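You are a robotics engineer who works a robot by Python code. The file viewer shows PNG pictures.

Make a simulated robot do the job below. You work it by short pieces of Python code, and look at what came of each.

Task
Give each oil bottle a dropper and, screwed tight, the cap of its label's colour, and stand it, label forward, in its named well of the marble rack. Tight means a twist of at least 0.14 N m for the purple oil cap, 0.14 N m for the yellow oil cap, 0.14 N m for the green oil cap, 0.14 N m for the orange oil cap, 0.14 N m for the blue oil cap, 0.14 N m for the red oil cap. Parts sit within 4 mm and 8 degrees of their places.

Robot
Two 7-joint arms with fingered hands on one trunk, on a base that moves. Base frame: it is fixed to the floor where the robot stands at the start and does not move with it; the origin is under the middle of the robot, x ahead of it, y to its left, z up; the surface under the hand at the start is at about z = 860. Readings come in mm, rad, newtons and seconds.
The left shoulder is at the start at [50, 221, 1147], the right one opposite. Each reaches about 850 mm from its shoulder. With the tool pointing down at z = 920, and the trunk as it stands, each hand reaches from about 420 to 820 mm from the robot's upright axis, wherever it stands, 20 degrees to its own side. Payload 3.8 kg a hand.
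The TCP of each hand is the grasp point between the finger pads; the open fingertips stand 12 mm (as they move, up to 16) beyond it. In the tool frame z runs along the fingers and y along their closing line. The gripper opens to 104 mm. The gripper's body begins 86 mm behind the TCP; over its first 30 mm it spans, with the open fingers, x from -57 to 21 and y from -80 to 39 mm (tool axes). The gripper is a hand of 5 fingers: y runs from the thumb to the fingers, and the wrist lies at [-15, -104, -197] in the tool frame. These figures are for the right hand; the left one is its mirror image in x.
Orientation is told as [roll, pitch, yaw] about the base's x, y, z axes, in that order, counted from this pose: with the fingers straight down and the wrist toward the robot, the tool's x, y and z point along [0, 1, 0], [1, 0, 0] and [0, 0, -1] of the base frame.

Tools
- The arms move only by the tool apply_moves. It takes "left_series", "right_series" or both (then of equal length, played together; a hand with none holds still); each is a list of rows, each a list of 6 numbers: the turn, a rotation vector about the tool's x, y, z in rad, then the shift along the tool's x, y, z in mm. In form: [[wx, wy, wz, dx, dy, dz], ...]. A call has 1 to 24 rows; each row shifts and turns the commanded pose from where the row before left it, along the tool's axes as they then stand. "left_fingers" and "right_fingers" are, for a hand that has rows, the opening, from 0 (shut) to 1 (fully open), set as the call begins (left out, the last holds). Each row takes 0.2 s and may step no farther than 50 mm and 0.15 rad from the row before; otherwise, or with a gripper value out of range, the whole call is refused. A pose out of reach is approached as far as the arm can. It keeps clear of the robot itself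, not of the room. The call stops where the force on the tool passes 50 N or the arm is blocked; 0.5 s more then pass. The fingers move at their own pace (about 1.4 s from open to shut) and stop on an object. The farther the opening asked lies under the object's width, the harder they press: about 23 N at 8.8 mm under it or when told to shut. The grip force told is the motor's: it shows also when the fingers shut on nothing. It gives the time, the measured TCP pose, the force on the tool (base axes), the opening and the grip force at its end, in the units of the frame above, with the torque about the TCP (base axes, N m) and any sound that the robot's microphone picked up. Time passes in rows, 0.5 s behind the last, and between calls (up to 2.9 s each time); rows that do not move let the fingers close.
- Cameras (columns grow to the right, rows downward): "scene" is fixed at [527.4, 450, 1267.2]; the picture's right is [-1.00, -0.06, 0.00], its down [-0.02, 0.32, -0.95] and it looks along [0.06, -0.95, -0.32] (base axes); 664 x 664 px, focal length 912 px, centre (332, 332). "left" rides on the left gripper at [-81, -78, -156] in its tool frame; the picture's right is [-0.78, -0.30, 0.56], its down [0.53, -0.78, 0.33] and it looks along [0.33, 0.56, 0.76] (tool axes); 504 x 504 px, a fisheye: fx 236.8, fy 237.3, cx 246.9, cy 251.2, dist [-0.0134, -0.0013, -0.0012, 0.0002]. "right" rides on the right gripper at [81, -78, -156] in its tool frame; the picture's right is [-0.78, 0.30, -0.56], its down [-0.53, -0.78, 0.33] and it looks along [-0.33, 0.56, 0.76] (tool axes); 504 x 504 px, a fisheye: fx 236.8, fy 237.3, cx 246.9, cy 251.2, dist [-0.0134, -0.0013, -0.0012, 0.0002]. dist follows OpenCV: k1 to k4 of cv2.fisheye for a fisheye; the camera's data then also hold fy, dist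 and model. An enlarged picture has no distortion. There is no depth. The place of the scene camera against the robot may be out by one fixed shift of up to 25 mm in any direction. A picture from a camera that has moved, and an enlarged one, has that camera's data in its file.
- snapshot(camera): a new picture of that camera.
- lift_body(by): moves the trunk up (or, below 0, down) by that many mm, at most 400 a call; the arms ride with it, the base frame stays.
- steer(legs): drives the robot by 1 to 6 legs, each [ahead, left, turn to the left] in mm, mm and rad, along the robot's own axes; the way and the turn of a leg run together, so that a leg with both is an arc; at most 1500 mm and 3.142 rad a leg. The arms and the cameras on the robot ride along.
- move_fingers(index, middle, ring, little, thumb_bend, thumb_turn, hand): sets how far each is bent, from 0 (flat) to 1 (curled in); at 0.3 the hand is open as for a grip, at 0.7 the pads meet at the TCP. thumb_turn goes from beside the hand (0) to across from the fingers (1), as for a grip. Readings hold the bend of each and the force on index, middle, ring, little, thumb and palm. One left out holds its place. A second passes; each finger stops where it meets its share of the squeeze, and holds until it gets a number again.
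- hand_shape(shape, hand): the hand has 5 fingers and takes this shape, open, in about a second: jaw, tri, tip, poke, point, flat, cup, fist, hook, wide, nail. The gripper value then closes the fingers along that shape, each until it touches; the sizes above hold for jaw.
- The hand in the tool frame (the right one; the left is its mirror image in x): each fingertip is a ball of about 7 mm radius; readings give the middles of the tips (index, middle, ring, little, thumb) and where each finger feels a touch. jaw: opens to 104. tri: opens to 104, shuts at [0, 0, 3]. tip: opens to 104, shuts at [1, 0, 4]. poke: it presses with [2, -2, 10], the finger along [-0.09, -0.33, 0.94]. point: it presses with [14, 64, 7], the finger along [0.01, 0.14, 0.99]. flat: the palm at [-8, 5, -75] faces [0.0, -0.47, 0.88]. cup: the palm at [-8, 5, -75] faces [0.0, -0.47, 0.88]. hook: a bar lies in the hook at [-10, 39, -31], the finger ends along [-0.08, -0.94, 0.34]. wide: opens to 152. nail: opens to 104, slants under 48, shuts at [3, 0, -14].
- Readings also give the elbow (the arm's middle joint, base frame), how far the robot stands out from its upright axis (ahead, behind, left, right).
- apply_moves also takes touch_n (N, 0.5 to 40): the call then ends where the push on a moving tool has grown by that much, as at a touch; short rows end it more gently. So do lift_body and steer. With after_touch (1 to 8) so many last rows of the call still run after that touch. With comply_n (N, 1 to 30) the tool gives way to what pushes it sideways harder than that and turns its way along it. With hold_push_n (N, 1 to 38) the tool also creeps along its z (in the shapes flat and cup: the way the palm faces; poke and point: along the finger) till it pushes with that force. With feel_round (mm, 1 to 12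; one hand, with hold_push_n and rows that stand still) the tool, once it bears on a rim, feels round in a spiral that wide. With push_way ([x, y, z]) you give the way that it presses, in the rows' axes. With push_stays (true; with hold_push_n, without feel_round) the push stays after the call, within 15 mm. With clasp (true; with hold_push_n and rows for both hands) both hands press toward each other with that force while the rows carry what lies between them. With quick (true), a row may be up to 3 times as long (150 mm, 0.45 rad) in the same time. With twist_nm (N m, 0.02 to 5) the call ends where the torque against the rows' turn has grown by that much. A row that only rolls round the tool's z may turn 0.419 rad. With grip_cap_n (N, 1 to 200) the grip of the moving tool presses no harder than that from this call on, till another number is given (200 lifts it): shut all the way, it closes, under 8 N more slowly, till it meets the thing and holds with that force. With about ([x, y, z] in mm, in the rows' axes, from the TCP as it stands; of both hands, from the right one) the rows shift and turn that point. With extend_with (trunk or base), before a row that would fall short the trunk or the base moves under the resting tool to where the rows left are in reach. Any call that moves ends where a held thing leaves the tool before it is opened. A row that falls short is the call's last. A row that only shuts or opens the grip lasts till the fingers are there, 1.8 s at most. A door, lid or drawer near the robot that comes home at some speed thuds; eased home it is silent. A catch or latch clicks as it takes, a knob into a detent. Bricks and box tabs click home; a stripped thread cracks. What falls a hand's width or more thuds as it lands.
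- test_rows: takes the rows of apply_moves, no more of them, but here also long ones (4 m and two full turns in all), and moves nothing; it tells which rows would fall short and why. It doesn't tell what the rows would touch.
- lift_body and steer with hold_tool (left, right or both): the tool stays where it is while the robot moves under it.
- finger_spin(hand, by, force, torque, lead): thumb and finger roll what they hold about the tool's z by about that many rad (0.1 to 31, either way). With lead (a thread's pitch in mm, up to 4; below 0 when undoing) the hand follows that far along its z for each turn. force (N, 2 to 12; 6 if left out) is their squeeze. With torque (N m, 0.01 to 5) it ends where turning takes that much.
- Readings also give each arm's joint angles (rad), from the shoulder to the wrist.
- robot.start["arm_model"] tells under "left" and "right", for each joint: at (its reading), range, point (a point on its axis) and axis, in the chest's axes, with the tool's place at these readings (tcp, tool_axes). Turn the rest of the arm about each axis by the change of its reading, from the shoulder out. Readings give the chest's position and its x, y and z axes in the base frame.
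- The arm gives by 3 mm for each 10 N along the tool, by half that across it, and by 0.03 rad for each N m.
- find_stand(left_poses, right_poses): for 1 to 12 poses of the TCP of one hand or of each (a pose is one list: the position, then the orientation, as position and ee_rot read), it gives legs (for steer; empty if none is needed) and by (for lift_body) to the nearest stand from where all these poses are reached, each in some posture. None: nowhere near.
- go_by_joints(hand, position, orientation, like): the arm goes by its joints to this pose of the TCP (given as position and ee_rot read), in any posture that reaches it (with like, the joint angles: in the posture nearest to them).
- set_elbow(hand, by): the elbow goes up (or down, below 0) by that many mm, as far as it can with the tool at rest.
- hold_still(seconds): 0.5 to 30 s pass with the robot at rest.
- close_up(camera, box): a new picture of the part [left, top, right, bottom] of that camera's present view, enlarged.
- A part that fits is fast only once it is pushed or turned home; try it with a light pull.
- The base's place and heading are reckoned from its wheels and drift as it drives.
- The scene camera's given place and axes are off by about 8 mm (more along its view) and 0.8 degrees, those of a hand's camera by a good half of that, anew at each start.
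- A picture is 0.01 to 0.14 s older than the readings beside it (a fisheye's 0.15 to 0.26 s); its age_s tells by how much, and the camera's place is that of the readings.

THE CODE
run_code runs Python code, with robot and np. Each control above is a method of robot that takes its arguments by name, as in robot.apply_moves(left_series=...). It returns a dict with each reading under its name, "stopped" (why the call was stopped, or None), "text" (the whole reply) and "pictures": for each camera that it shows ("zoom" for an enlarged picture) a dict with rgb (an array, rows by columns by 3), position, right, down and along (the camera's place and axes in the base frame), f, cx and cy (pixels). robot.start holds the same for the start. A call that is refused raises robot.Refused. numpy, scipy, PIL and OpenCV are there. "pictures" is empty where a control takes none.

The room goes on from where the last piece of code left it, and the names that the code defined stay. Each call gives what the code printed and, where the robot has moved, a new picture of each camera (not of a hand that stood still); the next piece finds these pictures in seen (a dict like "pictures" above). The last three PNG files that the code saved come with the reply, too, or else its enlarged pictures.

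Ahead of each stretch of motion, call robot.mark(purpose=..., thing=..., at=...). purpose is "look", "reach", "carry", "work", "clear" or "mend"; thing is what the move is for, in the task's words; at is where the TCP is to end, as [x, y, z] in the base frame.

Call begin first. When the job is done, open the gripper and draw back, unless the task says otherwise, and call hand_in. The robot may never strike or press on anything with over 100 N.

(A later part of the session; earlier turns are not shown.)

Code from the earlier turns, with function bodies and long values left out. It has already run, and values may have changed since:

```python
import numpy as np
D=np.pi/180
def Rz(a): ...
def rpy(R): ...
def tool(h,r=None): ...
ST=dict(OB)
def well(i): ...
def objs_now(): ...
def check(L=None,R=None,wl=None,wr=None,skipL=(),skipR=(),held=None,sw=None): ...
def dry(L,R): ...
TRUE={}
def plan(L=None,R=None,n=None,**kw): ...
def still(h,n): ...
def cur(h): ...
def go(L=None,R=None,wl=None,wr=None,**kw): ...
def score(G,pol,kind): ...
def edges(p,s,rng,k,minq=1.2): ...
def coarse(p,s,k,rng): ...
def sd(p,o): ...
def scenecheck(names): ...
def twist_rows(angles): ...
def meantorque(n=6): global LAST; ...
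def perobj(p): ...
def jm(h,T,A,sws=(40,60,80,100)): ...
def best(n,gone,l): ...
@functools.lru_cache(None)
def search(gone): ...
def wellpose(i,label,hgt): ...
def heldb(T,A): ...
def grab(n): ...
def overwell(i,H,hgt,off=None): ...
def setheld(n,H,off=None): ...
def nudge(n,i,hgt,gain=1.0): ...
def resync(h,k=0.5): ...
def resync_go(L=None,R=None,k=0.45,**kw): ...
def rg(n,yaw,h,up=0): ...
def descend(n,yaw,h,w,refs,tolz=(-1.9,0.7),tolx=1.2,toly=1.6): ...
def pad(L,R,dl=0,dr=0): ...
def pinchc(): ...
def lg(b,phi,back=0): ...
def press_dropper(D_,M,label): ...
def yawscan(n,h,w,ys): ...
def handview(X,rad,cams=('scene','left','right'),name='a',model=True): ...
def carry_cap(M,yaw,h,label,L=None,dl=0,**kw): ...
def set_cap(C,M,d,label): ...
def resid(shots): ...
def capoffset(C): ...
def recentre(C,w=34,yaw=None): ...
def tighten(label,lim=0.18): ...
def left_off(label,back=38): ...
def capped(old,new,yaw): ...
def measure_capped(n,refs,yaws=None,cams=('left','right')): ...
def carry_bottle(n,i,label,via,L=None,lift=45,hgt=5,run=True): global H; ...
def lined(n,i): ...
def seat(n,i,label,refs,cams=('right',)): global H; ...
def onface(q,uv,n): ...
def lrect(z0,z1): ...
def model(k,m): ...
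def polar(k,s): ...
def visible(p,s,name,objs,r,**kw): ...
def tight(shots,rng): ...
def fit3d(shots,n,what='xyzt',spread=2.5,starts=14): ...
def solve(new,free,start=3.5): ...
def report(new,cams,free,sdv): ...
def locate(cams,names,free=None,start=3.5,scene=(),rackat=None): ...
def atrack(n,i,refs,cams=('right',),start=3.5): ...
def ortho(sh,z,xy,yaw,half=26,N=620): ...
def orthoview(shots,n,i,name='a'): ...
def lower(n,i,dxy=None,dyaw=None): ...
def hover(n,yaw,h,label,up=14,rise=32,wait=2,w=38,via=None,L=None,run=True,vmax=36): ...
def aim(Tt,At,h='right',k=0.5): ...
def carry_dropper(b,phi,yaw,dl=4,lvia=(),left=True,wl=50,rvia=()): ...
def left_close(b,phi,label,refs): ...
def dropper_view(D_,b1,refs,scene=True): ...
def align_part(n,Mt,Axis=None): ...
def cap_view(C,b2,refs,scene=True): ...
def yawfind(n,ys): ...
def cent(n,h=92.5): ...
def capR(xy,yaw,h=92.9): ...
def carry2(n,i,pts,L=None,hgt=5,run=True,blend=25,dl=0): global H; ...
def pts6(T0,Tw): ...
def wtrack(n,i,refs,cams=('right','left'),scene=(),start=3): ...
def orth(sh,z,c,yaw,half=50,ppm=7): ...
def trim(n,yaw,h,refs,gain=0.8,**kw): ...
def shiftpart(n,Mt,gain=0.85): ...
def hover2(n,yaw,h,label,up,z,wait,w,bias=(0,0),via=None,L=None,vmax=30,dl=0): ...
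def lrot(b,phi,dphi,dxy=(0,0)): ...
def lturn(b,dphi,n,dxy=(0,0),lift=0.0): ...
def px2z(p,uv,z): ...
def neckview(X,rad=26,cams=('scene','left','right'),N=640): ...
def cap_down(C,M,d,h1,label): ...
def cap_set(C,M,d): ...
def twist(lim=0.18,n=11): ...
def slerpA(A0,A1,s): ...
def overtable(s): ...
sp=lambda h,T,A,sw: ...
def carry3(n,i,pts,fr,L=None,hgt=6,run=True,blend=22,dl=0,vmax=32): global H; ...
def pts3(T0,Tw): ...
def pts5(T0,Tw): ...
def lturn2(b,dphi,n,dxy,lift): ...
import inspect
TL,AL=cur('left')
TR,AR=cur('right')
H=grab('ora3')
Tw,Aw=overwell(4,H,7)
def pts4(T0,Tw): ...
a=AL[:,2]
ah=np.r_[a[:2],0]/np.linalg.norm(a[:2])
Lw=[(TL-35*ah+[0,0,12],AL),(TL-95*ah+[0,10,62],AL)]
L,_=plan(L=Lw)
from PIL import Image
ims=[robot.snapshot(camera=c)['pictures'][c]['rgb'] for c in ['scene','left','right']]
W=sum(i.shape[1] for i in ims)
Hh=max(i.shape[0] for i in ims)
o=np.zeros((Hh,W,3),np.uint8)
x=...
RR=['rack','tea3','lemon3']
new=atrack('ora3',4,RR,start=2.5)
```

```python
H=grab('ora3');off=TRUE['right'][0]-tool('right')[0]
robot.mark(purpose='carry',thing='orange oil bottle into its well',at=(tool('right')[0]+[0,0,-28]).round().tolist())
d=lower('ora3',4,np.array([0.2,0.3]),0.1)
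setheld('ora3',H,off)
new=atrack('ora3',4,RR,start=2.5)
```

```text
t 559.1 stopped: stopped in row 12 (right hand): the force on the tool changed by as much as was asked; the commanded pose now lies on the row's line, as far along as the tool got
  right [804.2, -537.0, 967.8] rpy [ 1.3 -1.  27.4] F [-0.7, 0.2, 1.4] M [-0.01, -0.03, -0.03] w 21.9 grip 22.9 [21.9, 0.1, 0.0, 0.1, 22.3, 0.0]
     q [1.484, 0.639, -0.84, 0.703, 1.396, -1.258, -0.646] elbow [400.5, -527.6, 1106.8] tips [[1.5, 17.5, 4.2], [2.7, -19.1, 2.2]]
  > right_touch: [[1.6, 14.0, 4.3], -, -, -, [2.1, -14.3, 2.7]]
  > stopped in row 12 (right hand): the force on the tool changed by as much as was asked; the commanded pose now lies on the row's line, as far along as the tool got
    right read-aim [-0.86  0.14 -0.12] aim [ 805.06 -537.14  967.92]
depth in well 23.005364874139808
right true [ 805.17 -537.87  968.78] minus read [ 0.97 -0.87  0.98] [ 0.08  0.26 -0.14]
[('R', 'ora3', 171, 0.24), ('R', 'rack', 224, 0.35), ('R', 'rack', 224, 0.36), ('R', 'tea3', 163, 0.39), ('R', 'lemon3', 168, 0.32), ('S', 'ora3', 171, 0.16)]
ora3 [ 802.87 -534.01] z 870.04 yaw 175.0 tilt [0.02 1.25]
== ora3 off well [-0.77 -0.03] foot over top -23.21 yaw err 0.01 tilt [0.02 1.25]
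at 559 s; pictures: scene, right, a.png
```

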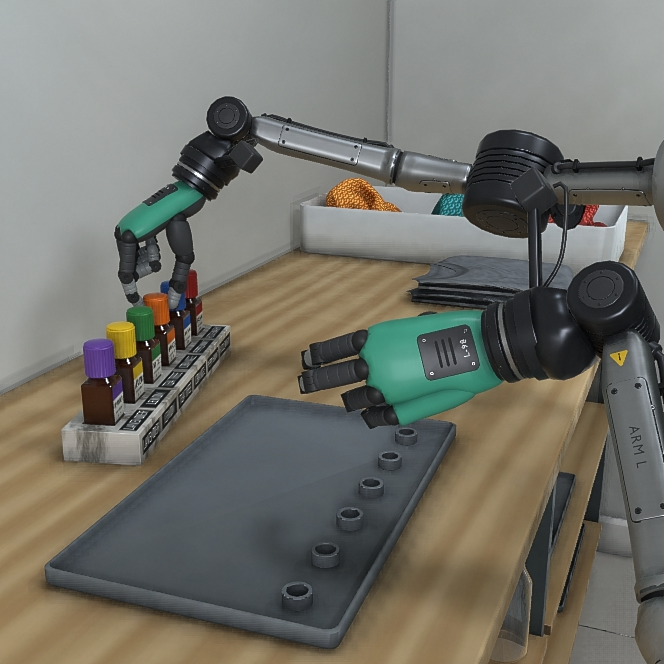

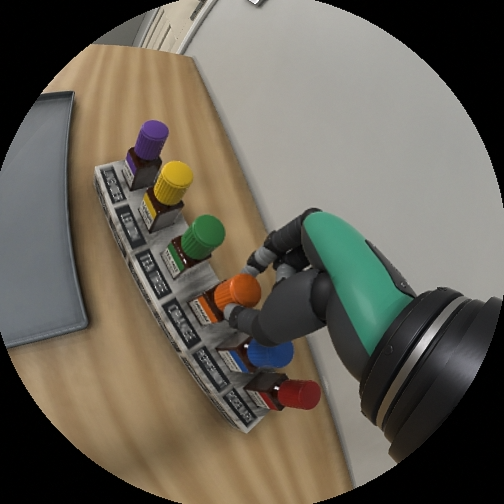

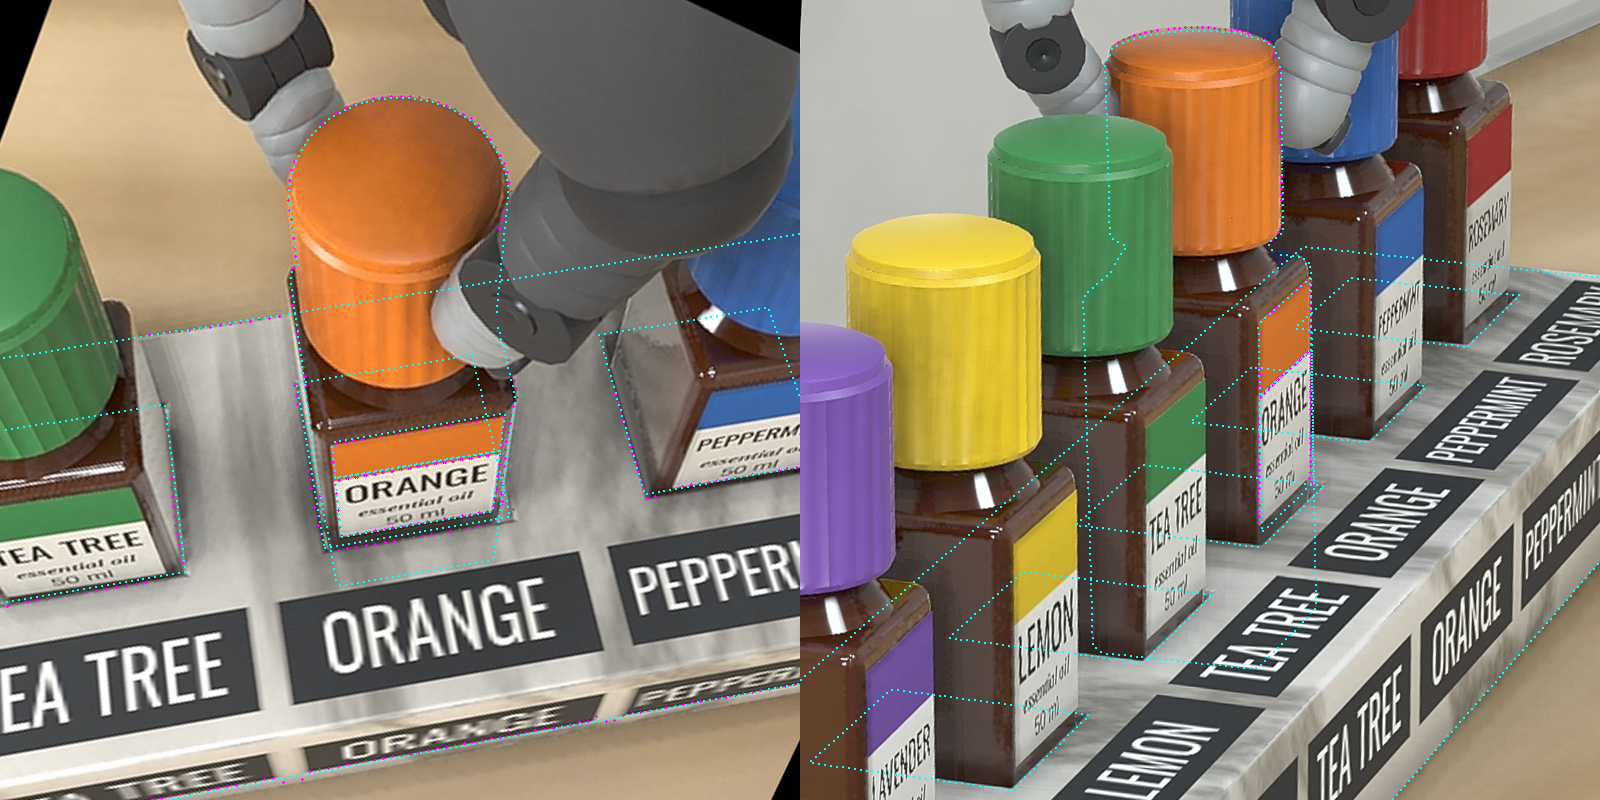

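```python
T0,A0_=cur('right')
Tend=np.array([690,-490,1035.])
Aend=Rz(-20*D)@A0_
_,R=plan(R=[(T0+[0,0,42],A0_),(T0+[-35,12,62],slerpA(A0_,Aend,0.3)),(Tend,Aend)],blend=14,vmax=32)
R=[(T0,A0_),(T0,A0_)]+R
print([p[0].round().tolist() for p in R])
check(None,R,wr=39,skipR=['floor'])
ok=dry(None,R)
```

```text
[[805.0, -537.0, 968.0], [805.0, -537.0, 968.0], [805.0, -537.0, 976.0], [805.0, -537.0, 994.0], [793.0, -533.0, 1017.0], [769.0, -525.0, 1028.0], [744.0, -514.0, 1032.0], [719.0, -503.0, 1033.0], [701.0, -495.0, 1034.0], [693.0, -491.0, 1035.0], [690.0, -490.0, 1035.0]]
right sw 52 clear [(5, 'ora3'), (5, 'ora3'), (5, 'ora3'), (13, 'ora3'), (33, 'ora3'), (45, 'ora3'), (55, 'ora3'), (70, 'tea3'), (81, 'tea3'), (88, 'tea3'), (90, 'tea3')] 
   joint margin [0.65, 0.65, 0.64, 0.63, 0.68, 0.65, 0.62, 0.58, 0.55, 0.53, 0.53]
hand-hand [266, 266, 268, 272, 285, 285, 265, 247, 235, 230, 228]
['every row is in reach']
at 559 s; pictures: scene
```

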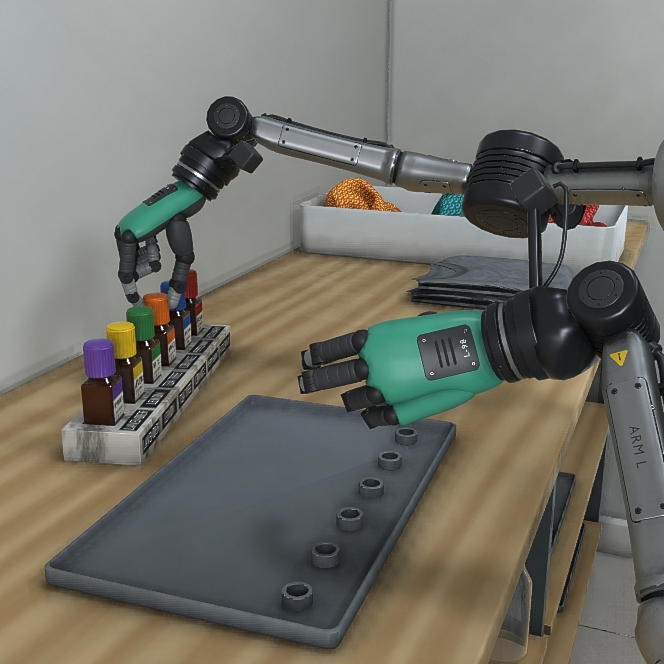

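```python
robot.mark(purpose='clear',thing='orange oil bottle',at=Tend.round().tolist())
r=go(None,R,wr=39)
for c,box in [('scene',[50,250,250,470])]:
    p=robot.close_up(camera=c,box=box)['pictures']
    Image.fromarray(list(p.values())[0]['rgb']).save('fin_scene.png')
```

```text
t 562.6 stopped: None
  right [690.7, -488.5, 1035.3] rpy [ 1.3 -0.9  7.6] F [0.1, 0.1, -0.1] M [-0.06, -0.02, -0.03] w 39.4 grip 0.0 [0.1, 0.1, 0.1, 0.1, 0.0, 0.0]
     q [1.309, 1.101, -0.812, 1.689, 1.272, -1.33, 0.267] elbow [293.9, -614.2, 1104.5] tips [[-0.3, 26.9, 4.3], [0.6, -28.2, 2.9]]
    right read-aim [0.7 1.5 0.3] aim [ 690. -490. 1035.]
at 563 s; pictures: scene, right, fin_scene.png
```

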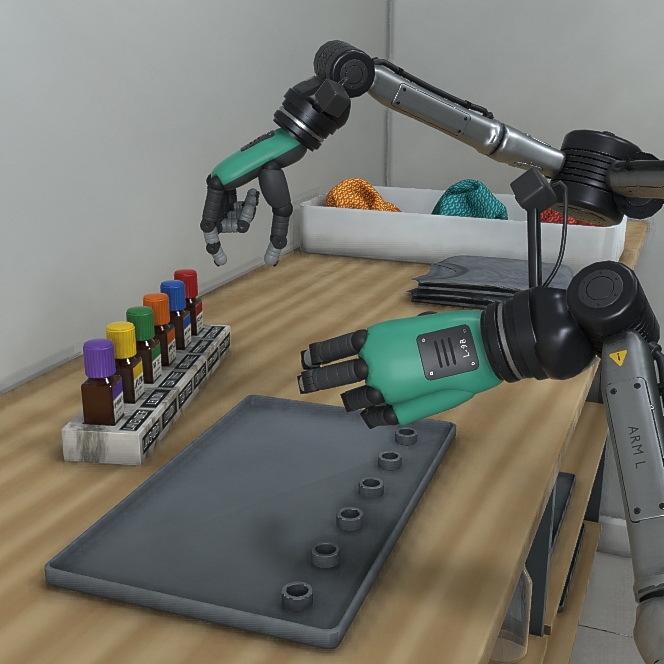

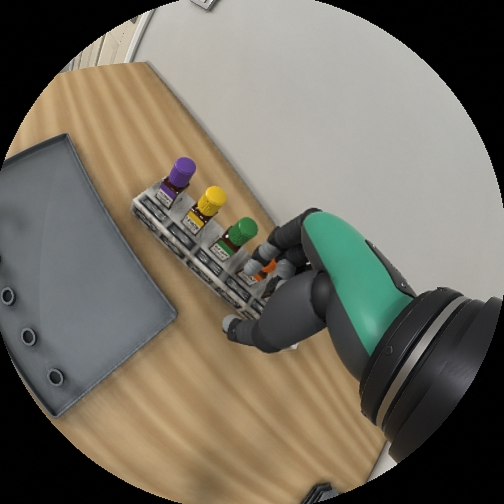

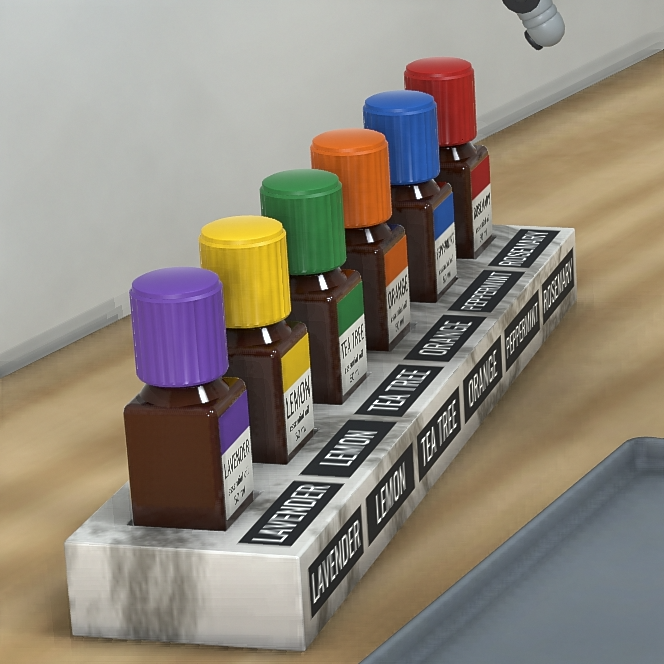

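```python
p=robot.close_up(camera='left',box=[265,200,435,350])['pictures']
Image.fromarray(list(p.values())[0]['rgb']).save('fin_left.png')
p=robot.close_up(camera='scene',box=[120,255,240,375])['pictures']
Image.fromarray(list(p.values())[0]['rgb']).save('fin_scene2.png')
p=robot.close_up(camera='right',box=[125,145,285,305])['pictures']
Image.fromarray(list(p.values())[0]['rgb']).save('fin_right.png')
```

```text
at 563 s; pictures: fin_left.png, fin_scene2.png, fin_right.png
```

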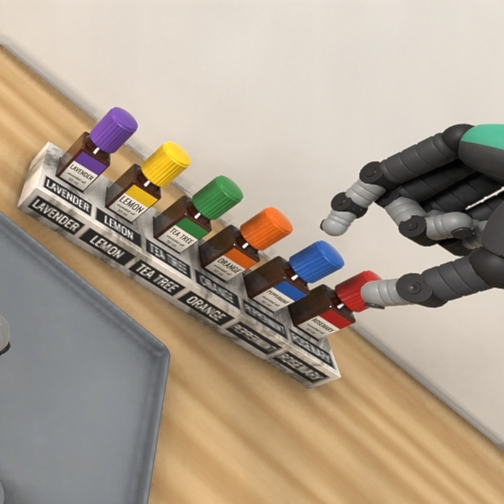

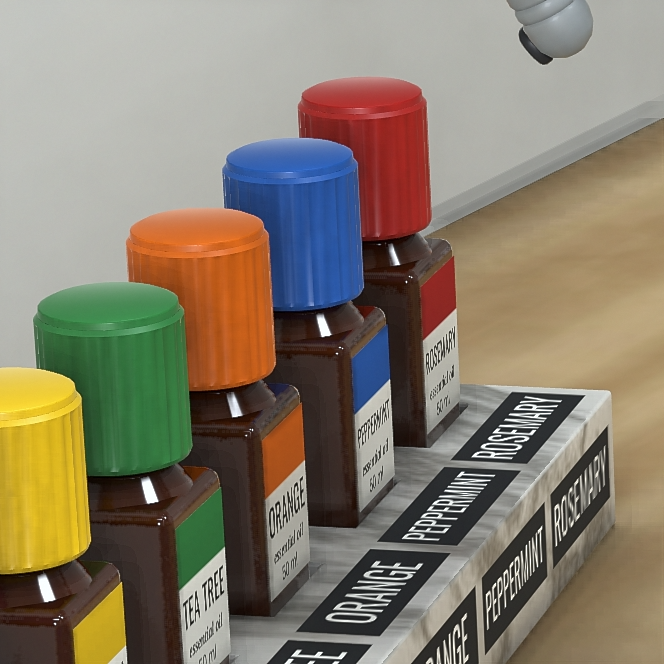

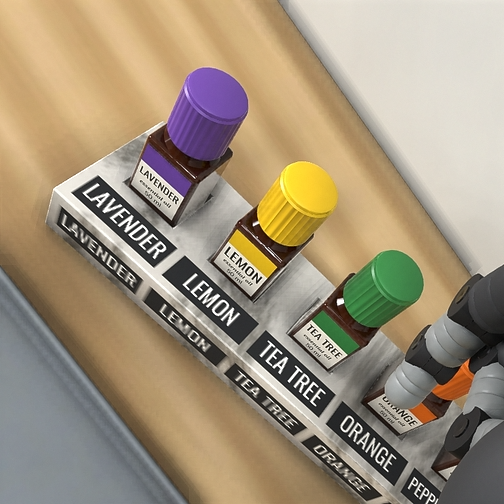

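Request:
hand_in()

```text
Handed in.
```

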